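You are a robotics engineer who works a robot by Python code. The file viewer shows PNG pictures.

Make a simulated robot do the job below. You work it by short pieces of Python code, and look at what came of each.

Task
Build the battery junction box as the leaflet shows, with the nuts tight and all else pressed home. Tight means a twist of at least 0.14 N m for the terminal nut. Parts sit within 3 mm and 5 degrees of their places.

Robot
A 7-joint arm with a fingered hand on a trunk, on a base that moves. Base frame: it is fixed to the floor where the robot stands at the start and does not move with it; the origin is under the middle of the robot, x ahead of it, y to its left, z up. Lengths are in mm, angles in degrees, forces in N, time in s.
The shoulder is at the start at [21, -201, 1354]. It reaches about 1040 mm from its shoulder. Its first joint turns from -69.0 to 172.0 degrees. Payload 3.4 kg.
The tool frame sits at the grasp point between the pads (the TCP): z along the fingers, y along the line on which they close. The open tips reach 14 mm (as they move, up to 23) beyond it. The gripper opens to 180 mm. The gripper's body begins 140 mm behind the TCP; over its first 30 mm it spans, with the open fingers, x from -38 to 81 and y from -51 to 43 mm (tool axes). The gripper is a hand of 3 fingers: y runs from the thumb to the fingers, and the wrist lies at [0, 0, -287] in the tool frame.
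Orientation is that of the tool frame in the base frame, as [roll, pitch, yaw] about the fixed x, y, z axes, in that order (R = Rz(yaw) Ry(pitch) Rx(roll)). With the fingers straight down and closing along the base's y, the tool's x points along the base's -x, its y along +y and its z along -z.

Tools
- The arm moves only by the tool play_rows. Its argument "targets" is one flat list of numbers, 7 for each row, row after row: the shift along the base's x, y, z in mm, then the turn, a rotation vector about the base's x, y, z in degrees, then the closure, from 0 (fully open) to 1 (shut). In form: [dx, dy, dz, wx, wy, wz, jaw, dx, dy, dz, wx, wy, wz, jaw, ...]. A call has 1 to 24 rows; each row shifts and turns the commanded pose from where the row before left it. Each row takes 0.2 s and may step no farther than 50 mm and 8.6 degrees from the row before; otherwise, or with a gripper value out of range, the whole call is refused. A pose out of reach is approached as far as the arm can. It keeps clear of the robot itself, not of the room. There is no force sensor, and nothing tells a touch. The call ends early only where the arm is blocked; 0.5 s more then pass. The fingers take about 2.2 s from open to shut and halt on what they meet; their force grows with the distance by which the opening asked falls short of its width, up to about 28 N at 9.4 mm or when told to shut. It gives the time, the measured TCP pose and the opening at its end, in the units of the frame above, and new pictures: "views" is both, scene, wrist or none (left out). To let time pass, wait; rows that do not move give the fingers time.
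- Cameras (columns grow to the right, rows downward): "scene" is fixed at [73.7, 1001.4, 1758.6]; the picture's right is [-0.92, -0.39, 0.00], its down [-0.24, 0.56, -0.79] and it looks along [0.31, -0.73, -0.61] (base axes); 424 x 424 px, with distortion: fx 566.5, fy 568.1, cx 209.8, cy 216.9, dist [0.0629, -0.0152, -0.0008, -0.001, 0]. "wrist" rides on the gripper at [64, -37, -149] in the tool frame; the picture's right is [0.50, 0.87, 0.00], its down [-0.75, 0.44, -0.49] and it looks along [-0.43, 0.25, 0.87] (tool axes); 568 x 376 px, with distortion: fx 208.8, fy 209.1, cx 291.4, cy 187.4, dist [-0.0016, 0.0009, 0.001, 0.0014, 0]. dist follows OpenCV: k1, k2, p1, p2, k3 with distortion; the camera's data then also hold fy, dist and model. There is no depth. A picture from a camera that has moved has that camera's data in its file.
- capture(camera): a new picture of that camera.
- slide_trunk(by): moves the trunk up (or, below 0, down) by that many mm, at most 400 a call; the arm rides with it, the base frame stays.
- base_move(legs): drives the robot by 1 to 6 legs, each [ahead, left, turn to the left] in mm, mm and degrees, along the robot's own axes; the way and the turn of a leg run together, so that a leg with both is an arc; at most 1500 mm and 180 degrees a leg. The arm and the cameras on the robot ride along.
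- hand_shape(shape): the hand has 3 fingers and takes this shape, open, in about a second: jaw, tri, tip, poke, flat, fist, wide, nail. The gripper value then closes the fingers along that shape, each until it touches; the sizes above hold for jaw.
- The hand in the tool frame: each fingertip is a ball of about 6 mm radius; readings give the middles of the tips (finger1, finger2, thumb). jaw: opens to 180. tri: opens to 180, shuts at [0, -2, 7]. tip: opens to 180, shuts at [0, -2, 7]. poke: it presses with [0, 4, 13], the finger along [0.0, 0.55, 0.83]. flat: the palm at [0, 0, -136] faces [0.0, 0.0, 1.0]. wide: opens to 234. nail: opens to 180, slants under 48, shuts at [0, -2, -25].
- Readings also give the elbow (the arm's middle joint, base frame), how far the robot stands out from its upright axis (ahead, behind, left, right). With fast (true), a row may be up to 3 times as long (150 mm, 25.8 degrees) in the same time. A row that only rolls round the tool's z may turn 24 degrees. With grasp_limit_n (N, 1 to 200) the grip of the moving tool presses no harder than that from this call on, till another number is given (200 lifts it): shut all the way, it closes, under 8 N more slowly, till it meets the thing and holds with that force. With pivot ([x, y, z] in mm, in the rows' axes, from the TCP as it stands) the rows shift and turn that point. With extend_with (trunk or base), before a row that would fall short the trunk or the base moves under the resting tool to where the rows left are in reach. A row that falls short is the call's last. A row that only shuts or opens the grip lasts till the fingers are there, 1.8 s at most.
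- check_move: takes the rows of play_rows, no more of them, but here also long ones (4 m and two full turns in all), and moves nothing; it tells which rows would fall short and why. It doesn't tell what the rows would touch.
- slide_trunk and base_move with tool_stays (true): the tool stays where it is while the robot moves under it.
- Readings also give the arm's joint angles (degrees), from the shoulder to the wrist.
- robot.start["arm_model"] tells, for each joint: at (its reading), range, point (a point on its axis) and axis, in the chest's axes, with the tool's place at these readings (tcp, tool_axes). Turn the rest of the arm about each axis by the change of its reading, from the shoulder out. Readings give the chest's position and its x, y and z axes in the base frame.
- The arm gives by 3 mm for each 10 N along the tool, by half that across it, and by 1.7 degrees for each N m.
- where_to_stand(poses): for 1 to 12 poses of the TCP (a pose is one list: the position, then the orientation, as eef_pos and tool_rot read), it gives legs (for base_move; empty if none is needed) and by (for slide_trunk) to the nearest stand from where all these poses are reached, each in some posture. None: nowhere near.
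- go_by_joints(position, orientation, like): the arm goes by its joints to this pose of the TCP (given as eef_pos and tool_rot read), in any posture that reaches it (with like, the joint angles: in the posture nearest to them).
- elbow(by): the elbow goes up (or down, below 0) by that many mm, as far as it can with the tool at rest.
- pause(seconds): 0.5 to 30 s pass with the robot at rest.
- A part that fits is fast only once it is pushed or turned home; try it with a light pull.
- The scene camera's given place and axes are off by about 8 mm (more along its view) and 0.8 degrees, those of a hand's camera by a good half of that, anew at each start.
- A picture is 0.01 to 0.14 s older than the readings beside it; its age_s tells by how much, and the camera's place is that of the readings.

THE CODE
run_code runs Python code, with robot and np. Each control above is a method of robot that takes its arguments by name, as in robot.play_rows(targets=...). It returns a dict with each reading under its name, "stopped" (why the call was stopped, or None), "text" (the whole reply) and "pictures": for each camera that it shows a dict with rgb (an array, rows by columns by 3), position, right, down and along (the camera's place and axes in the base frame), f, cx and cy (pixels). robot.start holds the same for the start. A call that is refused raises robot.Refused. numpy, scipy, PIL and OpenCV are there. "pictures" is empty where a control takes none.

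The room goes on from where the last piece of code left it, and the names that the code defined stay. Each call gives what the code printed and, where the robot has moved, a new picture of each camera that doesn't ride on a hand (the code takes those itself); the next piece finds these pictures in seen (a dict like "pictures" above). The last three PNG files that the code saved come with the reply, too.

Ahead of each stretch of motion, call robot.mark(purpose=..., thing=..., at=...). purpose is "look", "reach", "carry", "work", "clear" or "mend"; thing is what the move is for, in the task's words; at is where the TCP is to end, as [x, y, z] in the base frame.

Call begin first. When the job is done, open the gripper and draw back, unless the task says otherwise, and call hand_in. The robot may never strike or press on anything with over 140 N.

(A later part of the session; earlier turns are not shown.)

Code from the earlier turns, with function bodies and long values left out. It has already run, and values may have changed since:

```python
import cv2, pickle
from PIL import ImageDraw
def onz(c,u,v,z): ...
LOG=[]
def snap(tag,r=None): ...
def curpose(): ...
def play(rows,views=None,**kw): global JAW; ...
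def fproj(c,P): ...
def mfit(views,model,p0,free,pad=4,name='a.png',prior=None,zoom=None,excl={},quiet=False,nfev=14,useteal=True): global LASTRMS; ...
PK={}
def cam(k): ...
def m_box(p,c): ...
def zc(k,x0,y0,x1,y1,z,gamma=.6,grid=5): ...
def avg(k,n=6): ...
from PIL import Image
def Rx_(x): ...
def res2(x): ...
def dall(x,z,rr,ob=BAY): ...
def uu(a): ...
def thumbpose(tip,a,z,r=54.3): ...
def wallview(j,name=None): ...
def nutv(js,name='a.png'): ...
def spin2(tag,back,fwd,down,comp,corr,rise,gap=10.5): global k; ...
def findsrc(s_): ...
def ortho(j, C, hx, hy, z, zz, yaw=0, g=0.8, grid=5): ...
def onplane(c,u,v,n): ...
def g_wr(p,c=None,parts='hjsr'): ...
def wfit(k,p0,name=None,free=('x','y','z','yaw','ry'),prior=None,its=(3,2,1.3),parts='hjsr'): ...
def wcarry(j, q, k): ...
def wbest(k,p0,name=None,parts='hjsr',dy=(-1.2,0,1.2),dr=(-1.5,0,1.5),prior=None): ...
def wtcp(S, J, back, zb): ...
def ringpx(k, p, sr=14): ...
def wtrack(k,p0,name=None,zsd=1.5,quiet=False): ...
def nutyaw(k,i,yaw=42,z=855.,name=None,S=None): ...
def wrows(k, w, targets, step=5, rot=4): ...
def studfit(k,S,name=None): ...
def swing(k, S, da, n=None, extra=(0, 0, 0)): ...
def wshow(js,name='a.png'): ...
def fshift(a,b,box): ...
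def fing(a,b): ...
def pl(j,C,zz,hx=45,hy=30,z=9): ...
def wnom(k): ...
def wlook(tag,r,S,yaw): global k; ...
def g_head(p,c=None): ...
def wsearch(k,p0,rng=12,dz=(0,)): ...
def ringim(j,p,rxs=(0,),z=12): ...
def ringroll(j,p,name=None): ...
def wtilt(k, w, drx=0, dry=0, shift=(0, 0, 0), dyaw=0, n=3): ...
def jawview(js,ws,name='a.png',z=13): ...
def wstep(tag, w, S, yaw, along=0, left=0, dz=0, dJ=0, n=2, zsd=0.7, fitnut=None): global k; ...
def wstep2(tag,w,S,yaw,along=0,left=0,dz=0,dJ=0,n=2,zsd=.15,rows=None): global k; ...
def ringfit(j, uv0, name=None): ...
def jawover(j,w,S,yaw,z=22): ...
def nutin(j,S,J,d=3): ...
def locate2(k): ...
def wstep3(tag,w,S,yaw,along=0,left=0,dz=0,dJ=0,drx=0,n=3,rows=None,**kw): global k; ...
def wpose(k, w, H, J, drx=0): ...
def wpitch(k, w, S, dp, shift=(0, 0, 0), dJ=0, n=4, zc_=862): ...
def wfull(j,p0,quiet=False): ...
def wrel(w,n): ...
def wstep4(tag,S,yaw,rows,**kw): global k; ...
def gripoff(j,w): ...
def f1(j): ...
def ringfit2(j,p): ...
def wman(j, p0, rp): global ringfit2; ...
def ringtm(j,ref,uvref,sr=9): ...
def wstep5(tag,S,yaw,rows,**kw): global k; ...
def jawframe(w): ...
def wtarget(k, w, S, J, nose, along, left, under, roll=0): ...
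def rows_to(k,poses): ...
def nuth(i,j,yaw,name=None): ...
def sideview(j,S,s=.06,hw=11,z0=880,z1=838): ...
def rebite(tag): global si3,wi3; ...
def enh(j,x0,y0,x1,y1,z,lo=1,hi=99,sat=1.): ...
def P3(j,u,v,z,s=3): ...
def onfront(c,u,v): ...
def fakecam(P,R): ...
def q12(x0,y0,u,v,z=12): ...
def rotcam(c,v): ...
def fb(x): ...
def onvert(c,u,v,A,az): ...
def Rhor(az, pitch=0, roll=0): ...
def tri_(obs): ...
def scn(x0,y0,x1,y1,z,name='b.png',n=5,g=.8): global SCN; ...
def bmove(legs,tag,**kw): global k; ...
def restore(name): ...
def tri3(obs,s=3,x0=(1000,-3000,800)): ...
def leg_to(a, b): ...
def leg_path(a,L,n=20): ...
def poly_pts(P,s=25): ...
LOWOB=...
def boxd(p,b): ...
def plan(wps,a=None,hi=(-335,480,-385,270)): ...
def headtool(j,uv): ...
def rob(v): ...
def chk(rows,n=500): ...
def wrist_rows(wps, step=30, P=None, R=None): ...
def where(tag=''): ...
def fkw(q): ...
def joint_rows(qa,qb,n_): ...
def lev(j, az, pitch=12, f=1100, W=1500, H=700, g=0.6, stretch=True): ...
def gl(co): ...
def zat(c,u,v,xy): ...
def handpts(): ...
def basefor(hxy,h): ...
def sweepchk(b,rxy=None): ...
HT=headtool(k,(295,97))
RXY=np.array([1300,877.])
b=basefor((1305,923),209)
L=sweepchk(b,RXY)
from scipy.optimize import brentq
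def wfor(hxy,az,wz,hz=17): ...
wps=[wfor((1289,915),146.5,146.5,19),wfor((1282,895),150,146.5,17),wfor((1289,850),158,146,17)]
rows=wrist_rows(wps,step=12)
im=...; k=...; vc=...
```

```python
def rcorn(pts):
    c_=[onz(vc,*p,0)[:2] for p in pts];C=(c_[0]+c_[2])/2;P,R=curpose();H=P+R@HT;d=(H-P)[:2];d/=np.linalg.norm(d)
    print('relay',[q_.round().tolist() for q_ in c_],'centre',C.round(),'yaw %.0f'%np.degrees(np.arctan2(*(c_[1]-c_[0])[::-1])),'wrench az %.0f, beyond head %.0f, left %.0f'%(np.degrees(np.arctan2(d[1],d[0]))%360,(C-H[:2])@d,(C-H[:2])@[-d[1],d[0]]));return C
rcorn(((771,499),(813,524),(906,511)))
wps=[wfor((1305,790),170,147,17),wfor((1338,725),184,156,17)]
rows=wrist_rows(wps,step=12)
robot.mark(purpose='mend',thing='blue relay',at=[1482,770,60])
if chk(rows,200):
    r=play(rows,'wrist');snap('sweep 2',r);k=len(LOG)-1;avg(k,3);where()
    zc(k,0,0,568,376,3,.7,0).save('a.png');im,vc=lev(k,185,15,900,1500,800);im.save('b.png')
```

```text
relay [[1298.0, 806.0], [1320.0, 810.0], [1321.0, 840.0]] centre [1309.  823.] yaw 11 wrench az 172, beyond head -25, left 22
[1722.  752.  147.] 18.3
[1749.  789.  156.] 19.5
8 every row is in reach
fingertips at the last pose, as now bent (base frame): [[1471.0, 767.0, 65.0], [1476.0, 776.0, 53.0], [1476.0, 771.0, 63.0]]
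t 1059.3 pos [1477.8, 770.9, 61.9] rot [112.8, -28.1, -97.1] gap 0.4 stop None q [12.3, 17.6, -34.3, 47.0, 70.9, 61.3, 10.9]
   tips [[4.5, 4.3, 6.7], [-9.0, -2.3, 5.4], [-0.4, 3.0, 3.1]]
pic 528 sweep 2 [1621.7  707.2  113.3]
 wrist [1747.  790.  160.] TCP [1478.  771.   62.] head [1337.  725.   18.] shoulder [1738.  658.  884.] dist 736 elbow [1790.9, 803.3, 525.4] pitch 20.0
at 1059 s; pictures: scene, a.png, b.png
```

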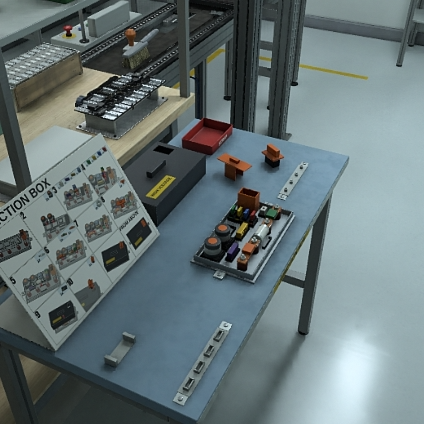

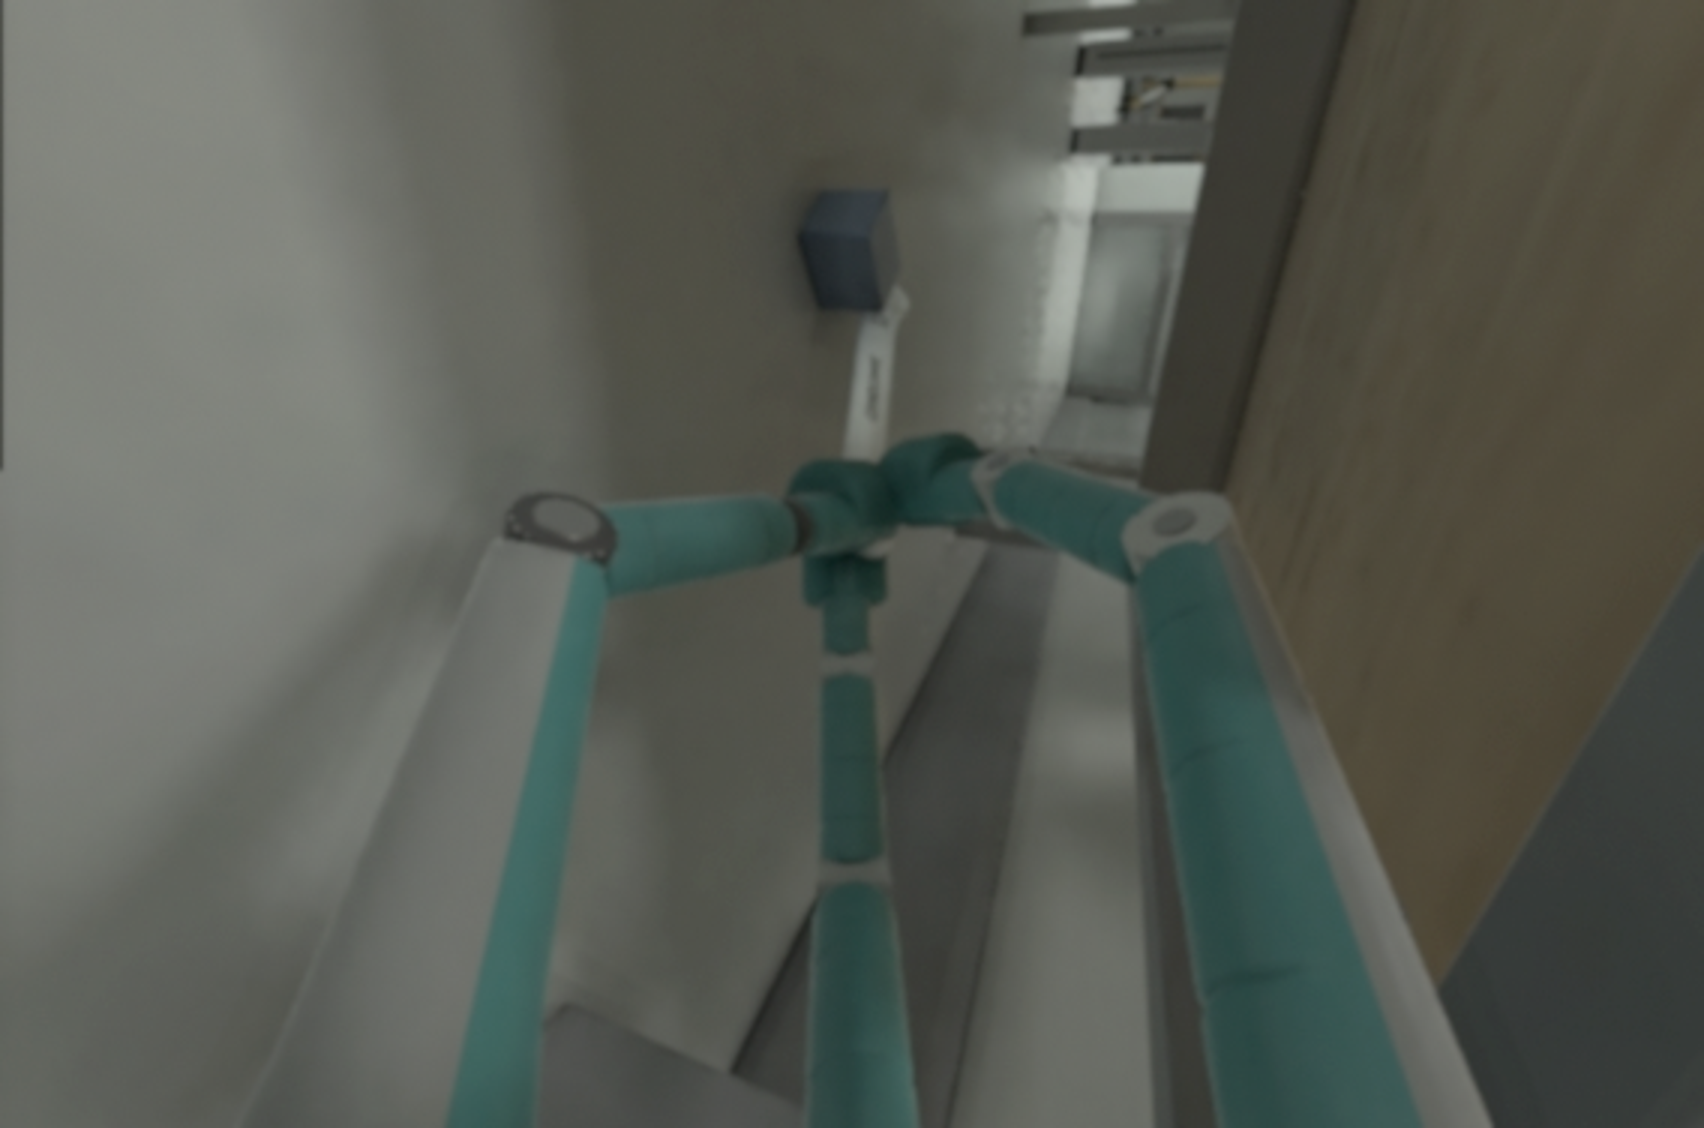

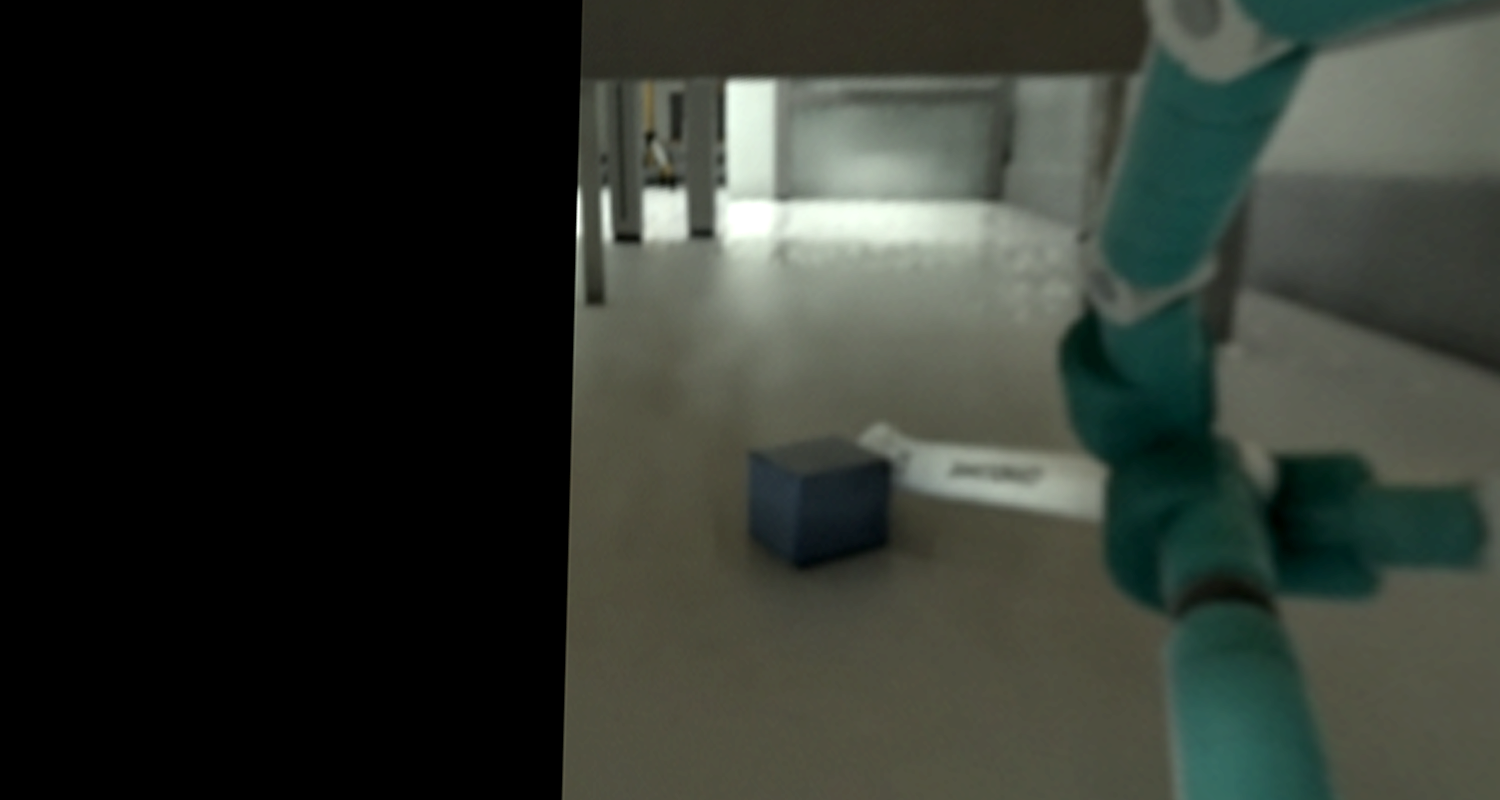

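```python
rcorn(((751,538),(799,567),(886,547)))
b=basefor((1507,542),218.6);legs=plan([b]);b2=basefor((1790,287),218.6);plan([b,b2])
print({k_:(np.round(v.min(0)).tolist(),np.round(v.max(0)).tolist()) for k_,v in LOWOB.items()})
def floorv(j,x0,x1,y0,y1,s=2):
    X,Y=np.meshgrid(np.arange(x0,x1,s),np.arange(y1,y0,-s));Pw=np.stack([X,Y,0*X],-1).reshape(-1,3).astype(float);c=cam(j);uv=fproj(c,Pw);uv[(Pw-c['position'])@c['along']<1]=-9
    uv=uv.reshape(*X.shape,2).astype('f4');I=Image.fromarray((255*(cv2.remap(c['rgb'],uv[...,0],uv[...,1],cv2.INTER_CUBIC)/255.)**.7).astype('u1'));d=ImageDraw.Draw(I)
    for x in range(x0,x1,200): d.text(((x-x0)/s,2),str(x),fill=(255,0,0))
    for y in range(y0,y1,200): d.text((2,(y1-y)/s),str(y),fill=(255,0,0))
    return I
T=Image.new('RGB',(1800,900));T.paste(floorv(518,1400,3200,-600,1200),(0,0));T.paste(floorv(517,1400,3200,-600,1200),(900,0));T.save('a.png')
```

```text
relay [[1365.0, 690.0], [1383.0, 705.0], [1368.0, 730.0]] centre [1366.  710.] yaw 39 wrench az 198, beyond head -23, left 23
[-118.  158.   10.] -> [2180.9  510.6 -141.4] [('^wall2', 0), ('bench', 35), ('bin', 112)]
[-118.  158.   10.] -> [2180.9  510.6 -141.4] [('^wall2', 0), ('bench', 35), ('bin', 112)]
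[-62. 376.   0.] -> [2463.9  255.6 -141.4] [('^wall2', 10), ('bin', 73), ('wall', 161)]
{'table': ([-500.0, -3900.0], [430.0, -3260.0]), 'conv': ([1000.0, -2950.0], [1520.0, -900.0]), 'cart': ([1690.0, -3920.0], [2330.0, -3455.0]), 'post': ([760.0, -2260.0], [940.0, -2060.0]), 'far table': ([2680.0, -3430.0], [2720.0, -2100.0]), 'bench': ([1540.0, -700.0], [1660.0, 950.0]), 'bin': ([2465.0, 705.0], [2755.0, 995.0]), 'wall': ([1500.0, 992.0], [3000.0, 1053.0])}
at 1059 s; pictures: a.png
```

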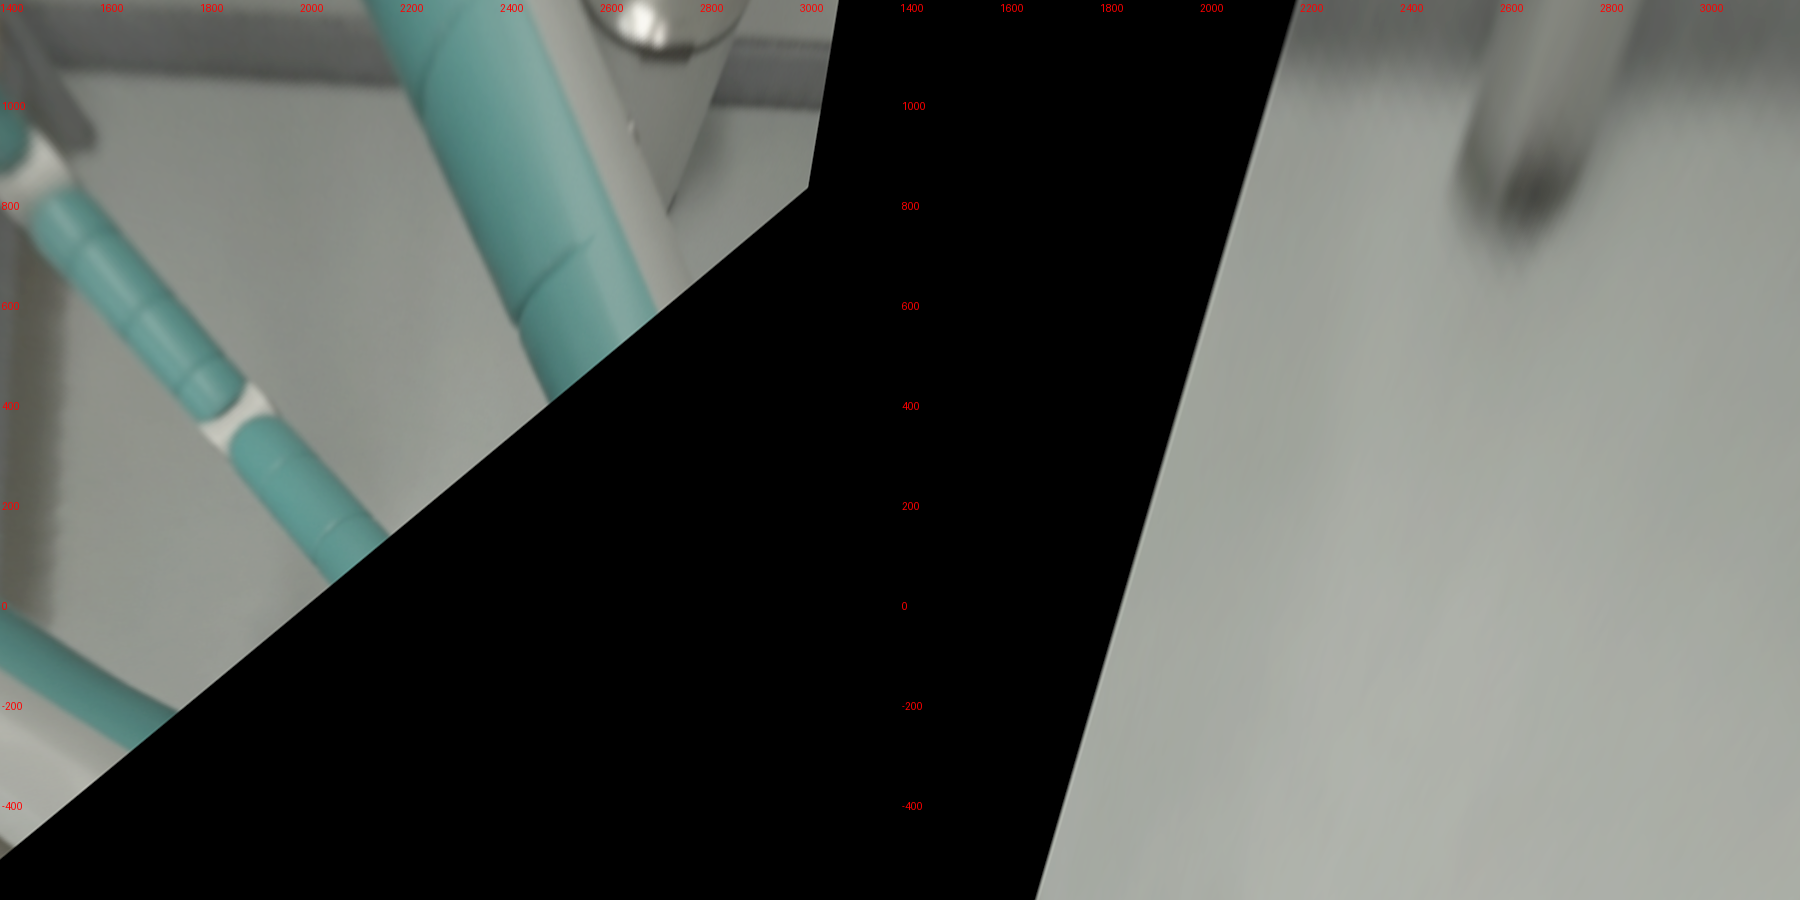

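```python
robot.mark(purpose='mend',thing='blue relay',at=[1638,612,62])
r=bmove(legs,'sweep 3');where()
im,vc=lev(k,195,15,900,1500,800);im.save('b.png')
```

```text
t 1061.4 pos [1640.3, 612.6, 61.9] rot [112.7, -28.0, -87.4] gap 0.4 stop None q [12.2, 17.5, -34.1, 47.3, 71.0, 61.2, 10.6]
   tips [[4.5, 4.3, 6.7], [-9.0, -2.3, 5.4], [-0.4, 3.0, 3.1]]
[2185.6, 509.2, -141.5] [564.0, 282.0, 270.0, 451.0] []
pic 529 sweep 3 [1793.2  574.9  113.4]
 wrist [1902.  677.  160.] TCP [1640.  613.   62.] head [1509.  544.   18.] shoulder [1915.  547.  885.] dist 737 elbow [1939.9, 699.3, 528.4] pitch 19.9
at 1061 s; pictures: scene, a.png, b.png
```

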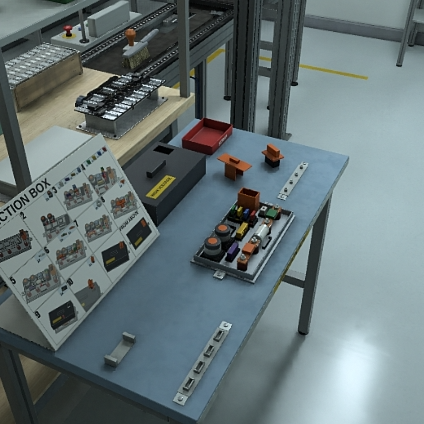

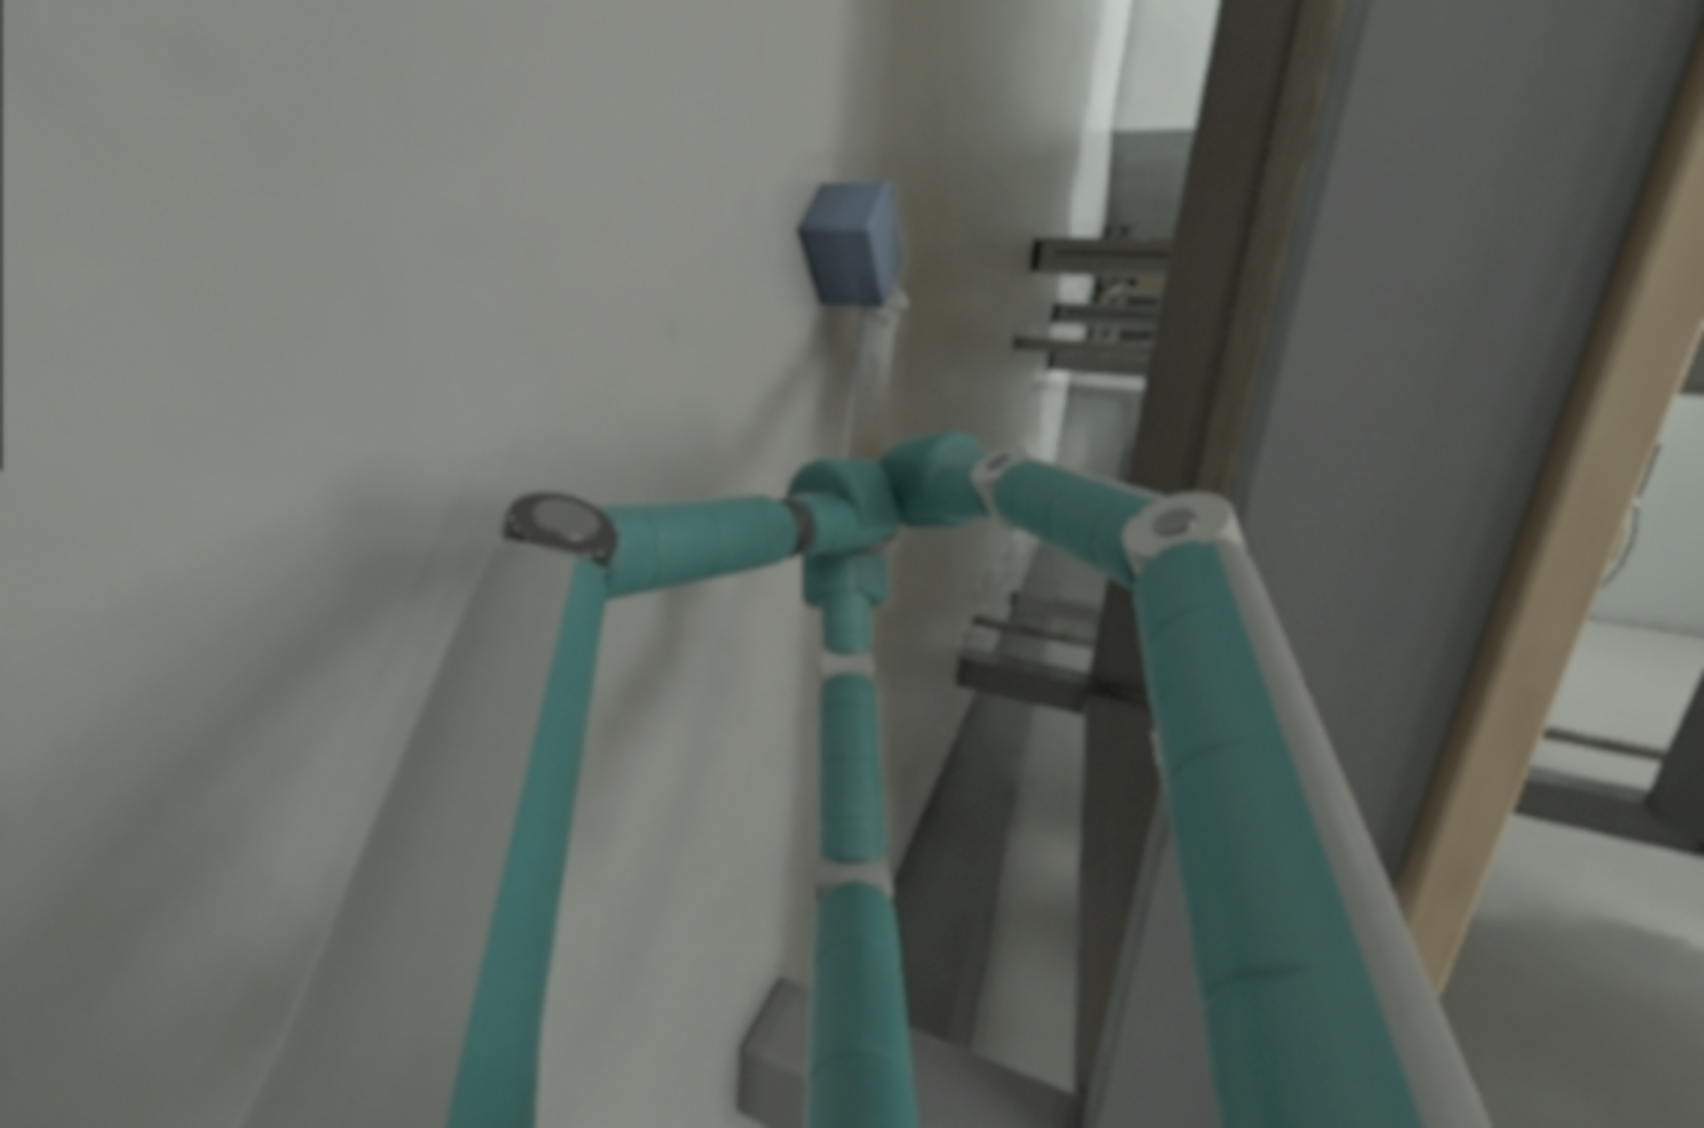

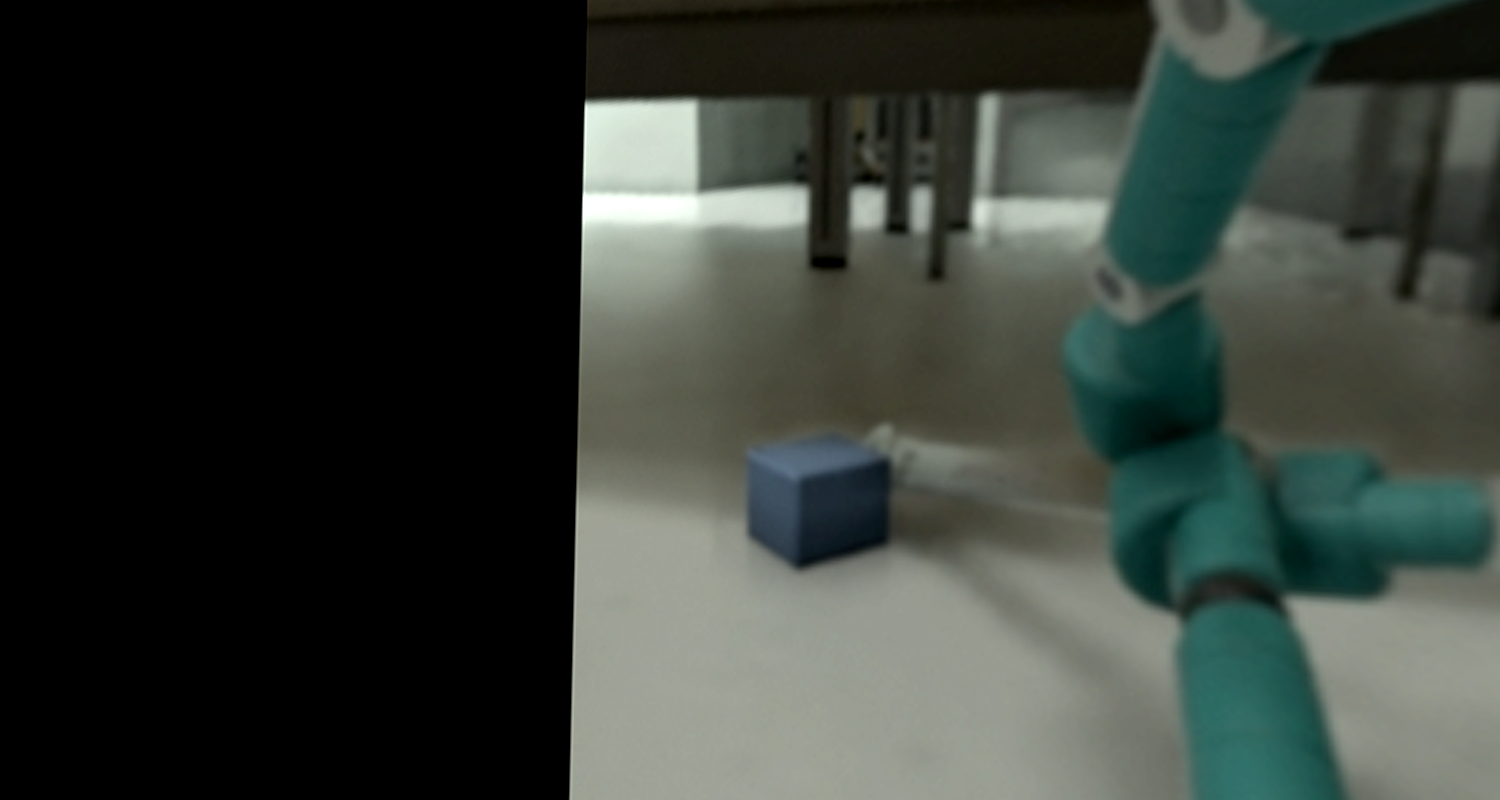

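```python
rcorn(((751,538),(799,567),(886,547)))
b2=basefor((1790,287),218.5);legs=plan([b2])
robot.mark(purpose='mend',thing='blue relay',at=[1921,356,62])
r=bmove(legs,'sweep 4');where()
im,vc=lev(k,195,15,900,1500,800);im.save('b.png')
print([(i,LOG[i]['tag']) for i in range(0,70)])
```

```text
relay [[1543.0, 513.0], [1559.0, 531.0], [1539.0, 554.0]] centre [1541.  533.] yaw 49 wrench az 208, beyond head -23, left 24
[-59. 376.   0.] -> [2466.2  251.9 -141.5] [('^wall2', 7), ('bin', 73), ('wall', 163)]
t 1064.0 pos [1923.6, 352.5, 61.2] rot [112.6, -28.1, -87.4] gap 0.4 stop None q [12.4, 17.5, -34.3, 46.9, 70.9, 61.2, 10.9]
   tips [[5.5, 4.9, 6.8], [-8.5, -3.6, 6.3], [-0.4, 3.0, 3.1]]
[2468.5, 245.7, -141.3] [564.0, 274.0, 256.0, 451.0] []
pic 530 sweep 4 [2076.9  312.1  113.2]
 wrist [2186.  416.  158.] TCP [1924.  352.   61.] head [1793.  284.   18.] shoulder [2199.  285.  884.] dist 737 elbow [2222.0, 435.0, 525.6] pitch 19.8
[(0, 'start'), (1, 'base'), (2, 'trunk'), (3, 'over base R'), (4, 'over base L'), (5, 'leaf R'), (6, 'over contB'), (7, 'at contB'), (8, 'grip contB'), (9, 'contB over pocket'), (10, 'contB in'), (11, 'contB pressed'), (12, 'contB pull'), (13, 'at contA'), (14, 'grip contA'), (15, 'contA over pocket'), (16, 'contA in'), (17, 'contA pressed'), (18, 'contA pull'), (19, 'over yel'), (20, 'grip yel'), (21, 'yel over pocket'), (22, 'yel at rim'), (23, 'yel in'), (24, 'yel in2'), (25, 'yel level'), (26, 'yel in3'), (27, 'yel press'), (28, 'yel press2'), (29, 'yel pull'), (30, 'over blue'), (31, 'grip blue'), (32, 'lost'), (33, 'lost2'), (34, 'search1'), (35, 'search2'), (36, 'pass plate'), (37, 'right side'), (38, 'low1'), (39, 'low2'), (40, 'pass cube'), (41, 'over pur'), (42, 'grip pur'), (43, 'pur over pocket'), (44, 'pur in'), (45, 'purple part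 pressed'), (46, 'purple part pull'), (47, 'over cube'), (48, 'at cube'), (49, 'grip cube'), (50, 'cube lifted'), (51, 'cube over pocket'), (52, 'cube at rim'), (53, 'cube leaned'), (54, 'cube foot in'), (55, 'cube deeper'), (56, 'cube unloaded'), (57, 'cube leaned more'), (58, 'cube sunk'), (59, 'cube sunk 2'), (60, 'cube sunk 3'), (61, 'cube released'), (62, 'cube regripped'), (63, 'cube over pocket 2'), (64, 'cube foot in 2'), (65, 'cube foot in 3'), (66, 'cube foot in 4'), (67, 'cube to wall'), (68, 'cube righted'), (69, 'cube above rim')]
at 1064 s; pictures: scene, a.png, b.png
```

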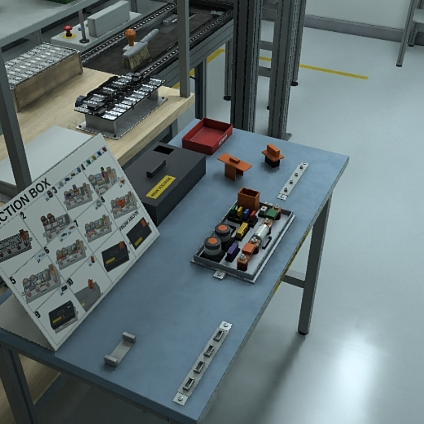

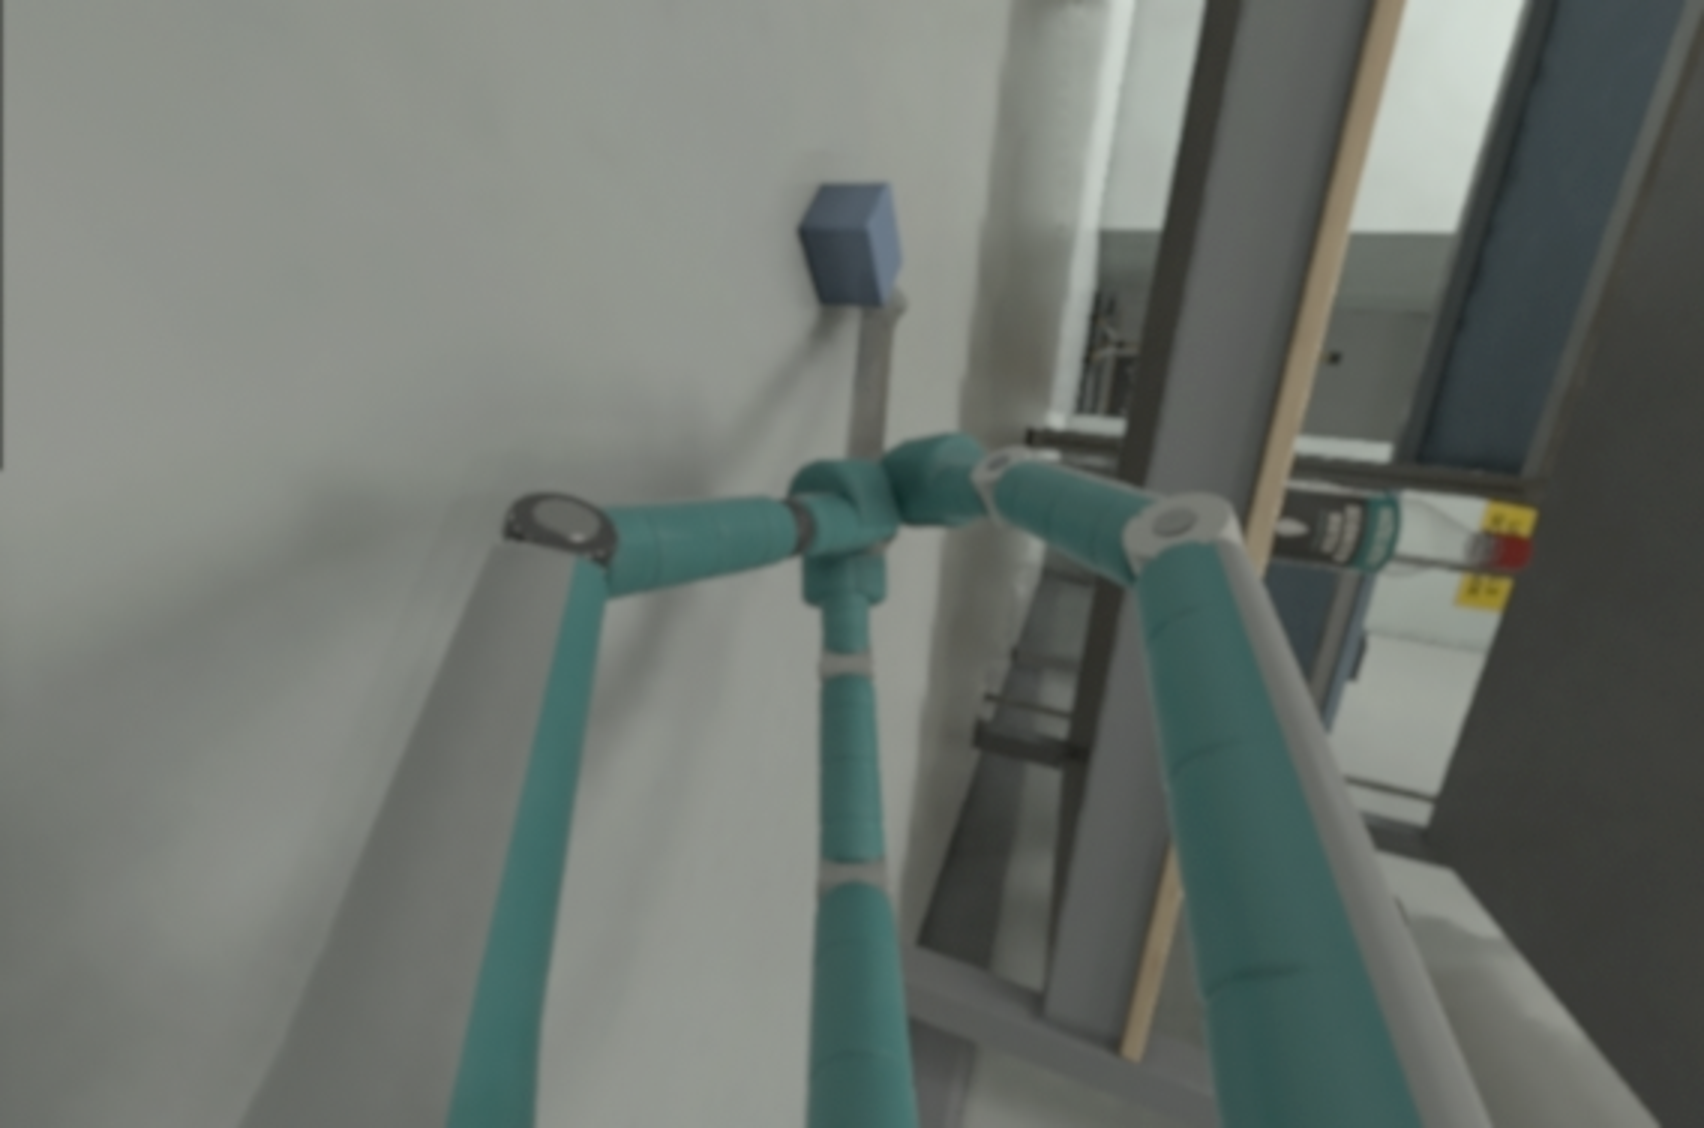

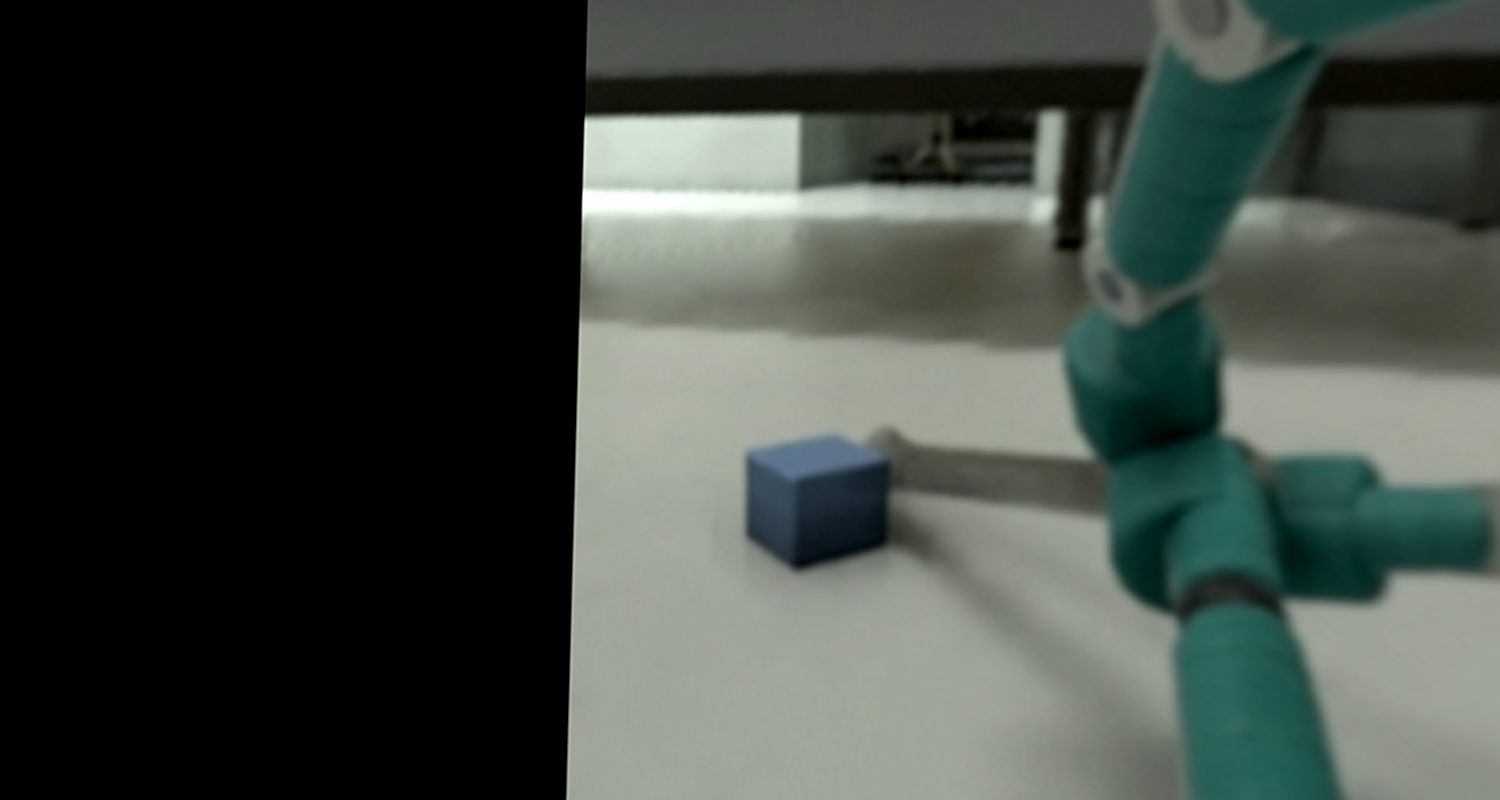

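```python
C_=rcorn(((749,538),(798,568),(885,547)))
rl=dict(x=C_[0],y=C_[1],z=0,yaw=45,rx=0,ry=0,a=28,b=32,h=28)
rl=mfit([cam(530)],m_box,rl,['x','y','yaw','a','b','h'],pad=4,name='a.png',zoom=8,useteal=False)
T=Image.new('RGB',(568*3,376*2))
for n_,i in enumerate((3,19,29,30,31,5)):
    T.paste(Image.fromarray((255*(LOG[i]['rgb']/255.)**.7).astype('u1')),((n_%3)*568,(n_//3)*376))
T.save('b.png')
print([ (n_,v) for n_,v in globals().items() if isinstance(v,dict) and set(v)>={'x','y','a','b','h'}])
print(PK)
```

```text
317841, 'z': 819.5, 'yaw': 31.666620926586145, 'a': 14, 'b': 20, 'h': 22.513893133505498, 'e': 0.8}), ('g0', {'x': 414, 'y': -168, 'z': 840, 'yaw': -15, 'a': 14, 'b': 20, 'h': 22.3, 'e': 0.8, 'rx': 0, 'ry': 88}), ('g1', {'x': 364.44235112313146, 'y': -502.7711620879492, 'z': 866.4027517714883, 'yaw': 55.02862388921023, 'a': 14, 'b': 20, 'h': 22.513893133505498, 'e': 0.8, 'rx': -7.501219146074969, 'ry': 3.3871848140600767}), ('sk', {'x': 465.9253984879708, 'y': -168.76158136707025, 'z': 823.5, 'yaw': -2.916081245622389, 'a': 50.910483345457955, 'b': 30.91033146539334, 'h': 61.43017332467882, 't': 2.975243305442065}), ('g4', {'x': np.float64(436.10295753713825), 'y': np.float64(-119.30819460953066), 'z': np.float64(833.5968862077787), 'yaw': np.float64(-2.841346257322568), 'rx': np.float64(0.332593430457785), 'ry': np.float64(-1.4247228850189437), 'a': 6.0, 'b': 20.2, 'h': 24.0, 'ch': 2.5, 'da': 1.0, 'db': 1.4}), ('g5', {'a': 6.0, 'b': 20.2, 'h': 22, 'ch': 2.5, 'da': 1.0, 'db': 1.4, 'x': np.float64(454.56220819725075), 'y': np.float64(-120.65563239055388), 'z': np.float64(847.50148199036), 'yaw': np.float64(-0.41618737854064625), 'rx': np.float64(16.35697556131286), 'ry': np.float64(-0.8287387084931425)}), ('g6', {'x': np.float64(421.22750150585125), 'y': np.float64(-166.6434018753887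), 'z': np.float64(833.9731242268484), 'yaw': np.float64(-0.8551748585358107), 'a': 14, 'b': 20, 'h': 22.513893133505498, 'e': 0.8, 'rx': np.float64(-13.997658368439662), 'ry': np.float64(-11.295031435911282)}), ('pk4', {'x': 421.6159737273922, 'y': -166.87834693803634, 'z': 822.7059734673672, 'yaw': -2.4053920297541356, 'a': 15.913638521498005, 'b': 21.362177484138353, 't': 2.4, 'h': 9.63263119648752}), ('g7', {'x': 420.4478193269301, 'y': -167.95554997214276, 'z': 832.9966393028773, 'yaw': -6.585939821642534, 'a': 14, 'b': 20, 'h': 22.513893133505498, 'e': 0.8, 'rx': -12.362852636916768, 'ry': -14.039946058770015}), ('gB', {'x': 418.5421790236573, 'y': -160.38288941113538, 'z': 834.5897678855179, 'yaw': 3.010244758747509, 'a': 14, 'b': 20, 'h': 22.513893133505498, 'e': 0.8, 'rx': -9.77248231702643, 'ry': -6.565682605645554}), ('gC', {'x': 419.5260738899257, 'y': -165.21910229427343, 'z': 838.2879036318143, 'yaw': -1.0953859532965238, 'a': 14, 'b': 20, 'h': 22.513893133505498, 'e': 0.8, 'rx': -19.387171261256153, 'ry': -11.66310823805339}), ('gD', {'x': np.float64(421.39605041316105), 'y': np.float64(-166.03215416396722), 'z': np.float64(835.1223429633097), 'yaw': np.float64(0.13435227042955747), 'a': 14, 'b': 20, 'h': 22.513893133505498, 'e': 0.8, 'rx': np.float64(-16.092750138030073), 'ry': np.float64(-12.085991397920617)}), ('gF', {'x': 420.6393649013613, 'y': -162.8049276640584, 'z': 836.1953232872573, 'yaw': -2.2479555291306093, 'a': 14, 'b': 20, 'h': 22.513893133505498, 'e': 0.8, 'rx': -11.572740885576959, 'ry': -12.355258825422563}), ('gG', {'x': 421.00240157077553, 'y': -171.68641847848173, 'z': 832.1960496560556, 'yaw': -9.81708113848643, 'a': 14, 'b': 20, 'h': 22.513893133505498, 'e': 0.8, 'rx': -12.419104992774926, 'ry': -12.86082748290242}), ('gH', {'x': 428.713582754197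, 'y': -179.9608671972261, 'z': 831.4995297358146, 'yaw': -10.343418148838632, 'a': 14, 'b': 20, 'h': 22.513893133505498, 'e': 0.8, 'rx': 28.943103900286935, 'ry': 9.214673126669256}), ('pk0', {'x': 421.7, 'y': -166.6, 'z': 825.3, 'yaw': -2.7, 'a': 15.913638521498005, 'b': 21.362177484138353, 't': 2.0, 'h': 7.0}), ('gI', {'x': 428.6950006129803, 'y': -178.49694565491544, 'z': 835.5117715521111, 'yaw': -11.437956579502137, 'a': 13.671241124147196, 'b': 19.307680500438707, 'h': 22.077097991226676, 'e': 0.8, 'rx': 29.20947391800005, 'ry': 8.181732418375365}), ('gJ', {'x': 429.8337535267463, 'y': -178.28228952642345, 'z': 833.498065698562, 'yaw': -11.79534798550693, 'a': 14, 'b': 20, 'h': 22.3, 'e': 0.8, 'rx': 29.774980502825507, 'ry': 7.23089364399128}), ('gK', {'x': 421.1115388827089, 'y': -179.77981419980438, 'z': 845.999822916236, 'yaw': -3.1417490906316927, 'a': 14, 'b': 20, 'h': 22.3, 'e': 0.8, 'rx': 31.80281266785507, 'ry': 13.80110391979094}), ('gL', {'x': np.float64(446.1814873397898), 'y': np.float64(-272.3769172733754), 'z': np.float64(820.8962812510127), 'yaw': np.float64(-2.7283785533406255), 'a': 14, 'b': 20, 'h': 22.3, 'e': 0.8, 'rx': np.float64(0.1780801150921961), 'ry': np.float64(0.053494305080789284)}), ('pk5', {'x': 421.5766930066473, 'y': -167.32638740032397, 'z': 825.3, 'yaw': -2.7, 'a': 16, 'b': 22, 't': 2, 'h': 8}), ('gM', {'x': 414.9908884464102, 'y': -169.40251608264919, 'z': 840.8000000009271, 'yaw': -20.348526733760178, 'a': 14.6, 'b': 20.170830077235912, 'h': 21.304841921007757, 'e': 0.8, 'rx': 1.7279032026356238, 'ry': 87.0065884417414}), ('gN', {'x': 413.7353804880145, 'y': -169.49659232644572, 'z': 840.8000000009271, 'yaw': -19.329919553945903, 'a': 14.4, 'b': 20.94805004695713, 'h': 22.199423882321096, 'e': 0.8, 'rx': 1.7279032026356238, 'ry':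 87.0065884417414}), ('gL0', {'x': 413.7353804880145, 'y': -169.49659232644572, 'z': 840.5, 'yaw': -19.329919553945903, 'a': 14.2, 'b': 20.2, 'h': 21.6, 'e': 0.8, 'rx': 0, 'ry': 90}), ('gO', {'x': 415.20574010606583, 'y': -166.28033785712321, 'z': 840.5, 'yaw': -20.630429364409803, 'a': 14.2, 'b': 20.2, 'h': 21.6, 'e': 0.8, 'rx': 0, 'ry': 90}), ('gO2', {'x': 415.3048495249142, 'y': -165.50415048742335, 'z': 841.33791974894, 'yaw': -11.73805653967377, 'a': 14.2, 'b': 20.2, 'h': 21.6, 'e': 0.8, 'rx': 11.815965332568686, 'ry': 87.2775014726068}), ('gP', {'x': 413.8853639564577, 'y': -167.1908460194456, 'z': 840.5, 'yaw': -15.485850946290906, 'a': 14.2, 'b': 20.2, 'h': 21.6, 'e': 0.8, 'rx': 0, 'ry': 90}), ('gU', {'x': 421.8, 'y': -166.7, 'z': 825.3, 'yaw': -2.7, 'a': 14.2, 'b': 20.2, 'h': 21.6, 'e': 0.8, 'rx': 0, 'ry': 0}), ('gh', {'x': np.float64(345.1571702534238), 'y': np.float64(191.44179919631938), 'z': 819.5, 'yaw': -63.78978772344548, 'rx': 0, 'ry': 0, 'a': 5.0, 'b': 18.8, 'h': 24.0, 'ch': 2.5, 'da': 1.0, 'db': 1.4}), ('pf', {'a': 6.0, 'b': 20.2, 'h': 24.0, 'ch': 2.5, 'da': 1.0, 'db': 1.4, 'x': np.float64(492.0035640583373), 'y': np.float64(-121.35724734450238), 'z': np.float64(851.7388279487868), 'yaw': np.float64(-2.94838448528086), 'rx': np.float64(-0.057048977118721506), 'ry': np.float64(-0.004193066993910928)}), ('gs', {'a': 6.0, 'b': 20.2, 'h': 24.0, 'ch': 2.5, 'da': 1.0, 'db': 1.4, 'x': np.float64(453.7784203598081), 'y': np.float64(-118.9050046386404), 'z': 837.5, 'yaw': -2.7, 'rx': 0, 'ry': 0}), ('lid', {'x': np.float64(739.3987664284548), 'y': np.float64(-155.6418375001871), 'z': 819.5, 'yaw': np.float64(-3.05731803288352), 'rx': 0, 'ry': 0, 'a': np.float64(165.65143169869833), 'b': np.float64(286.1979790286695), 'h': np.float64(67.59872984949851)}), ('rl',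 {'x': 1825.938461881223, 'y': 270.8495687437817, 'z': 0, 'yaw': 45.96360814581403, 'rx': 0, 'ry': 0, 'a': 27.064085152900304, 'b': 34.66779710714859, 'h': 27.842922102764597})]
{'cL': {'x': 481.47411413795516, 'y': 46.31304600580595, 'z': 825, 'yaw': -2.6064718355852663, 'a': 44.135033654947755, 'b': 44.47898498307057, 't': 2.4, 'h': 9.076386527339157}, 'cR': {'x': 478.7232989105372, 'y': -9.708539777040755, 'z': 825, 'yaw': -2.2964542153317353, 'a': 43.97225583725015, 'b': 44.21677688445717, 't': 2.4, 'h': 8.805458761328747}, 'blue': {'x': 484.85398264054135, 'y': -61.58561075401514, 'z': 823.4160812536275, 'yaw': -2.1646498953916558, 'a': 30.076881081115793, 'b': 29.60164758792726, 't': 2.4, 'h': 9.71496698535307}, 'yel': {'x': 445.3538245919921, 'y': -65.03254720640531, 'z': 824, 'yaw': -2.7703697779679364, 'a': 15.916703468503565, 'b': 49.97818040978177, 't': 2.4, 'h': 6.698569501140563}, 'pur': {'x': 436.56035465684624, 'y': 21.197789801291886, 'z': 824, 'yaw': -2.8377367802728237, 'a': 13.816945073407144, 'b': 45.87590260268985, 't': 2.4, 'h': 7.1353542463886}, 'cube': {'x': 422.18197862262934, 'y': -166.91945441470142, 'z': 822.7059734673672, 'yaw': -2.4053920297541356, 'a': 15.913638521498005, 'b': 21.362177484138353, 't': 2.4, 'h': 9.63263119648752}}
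at 1064 s; pictures: a.png, b.png
```

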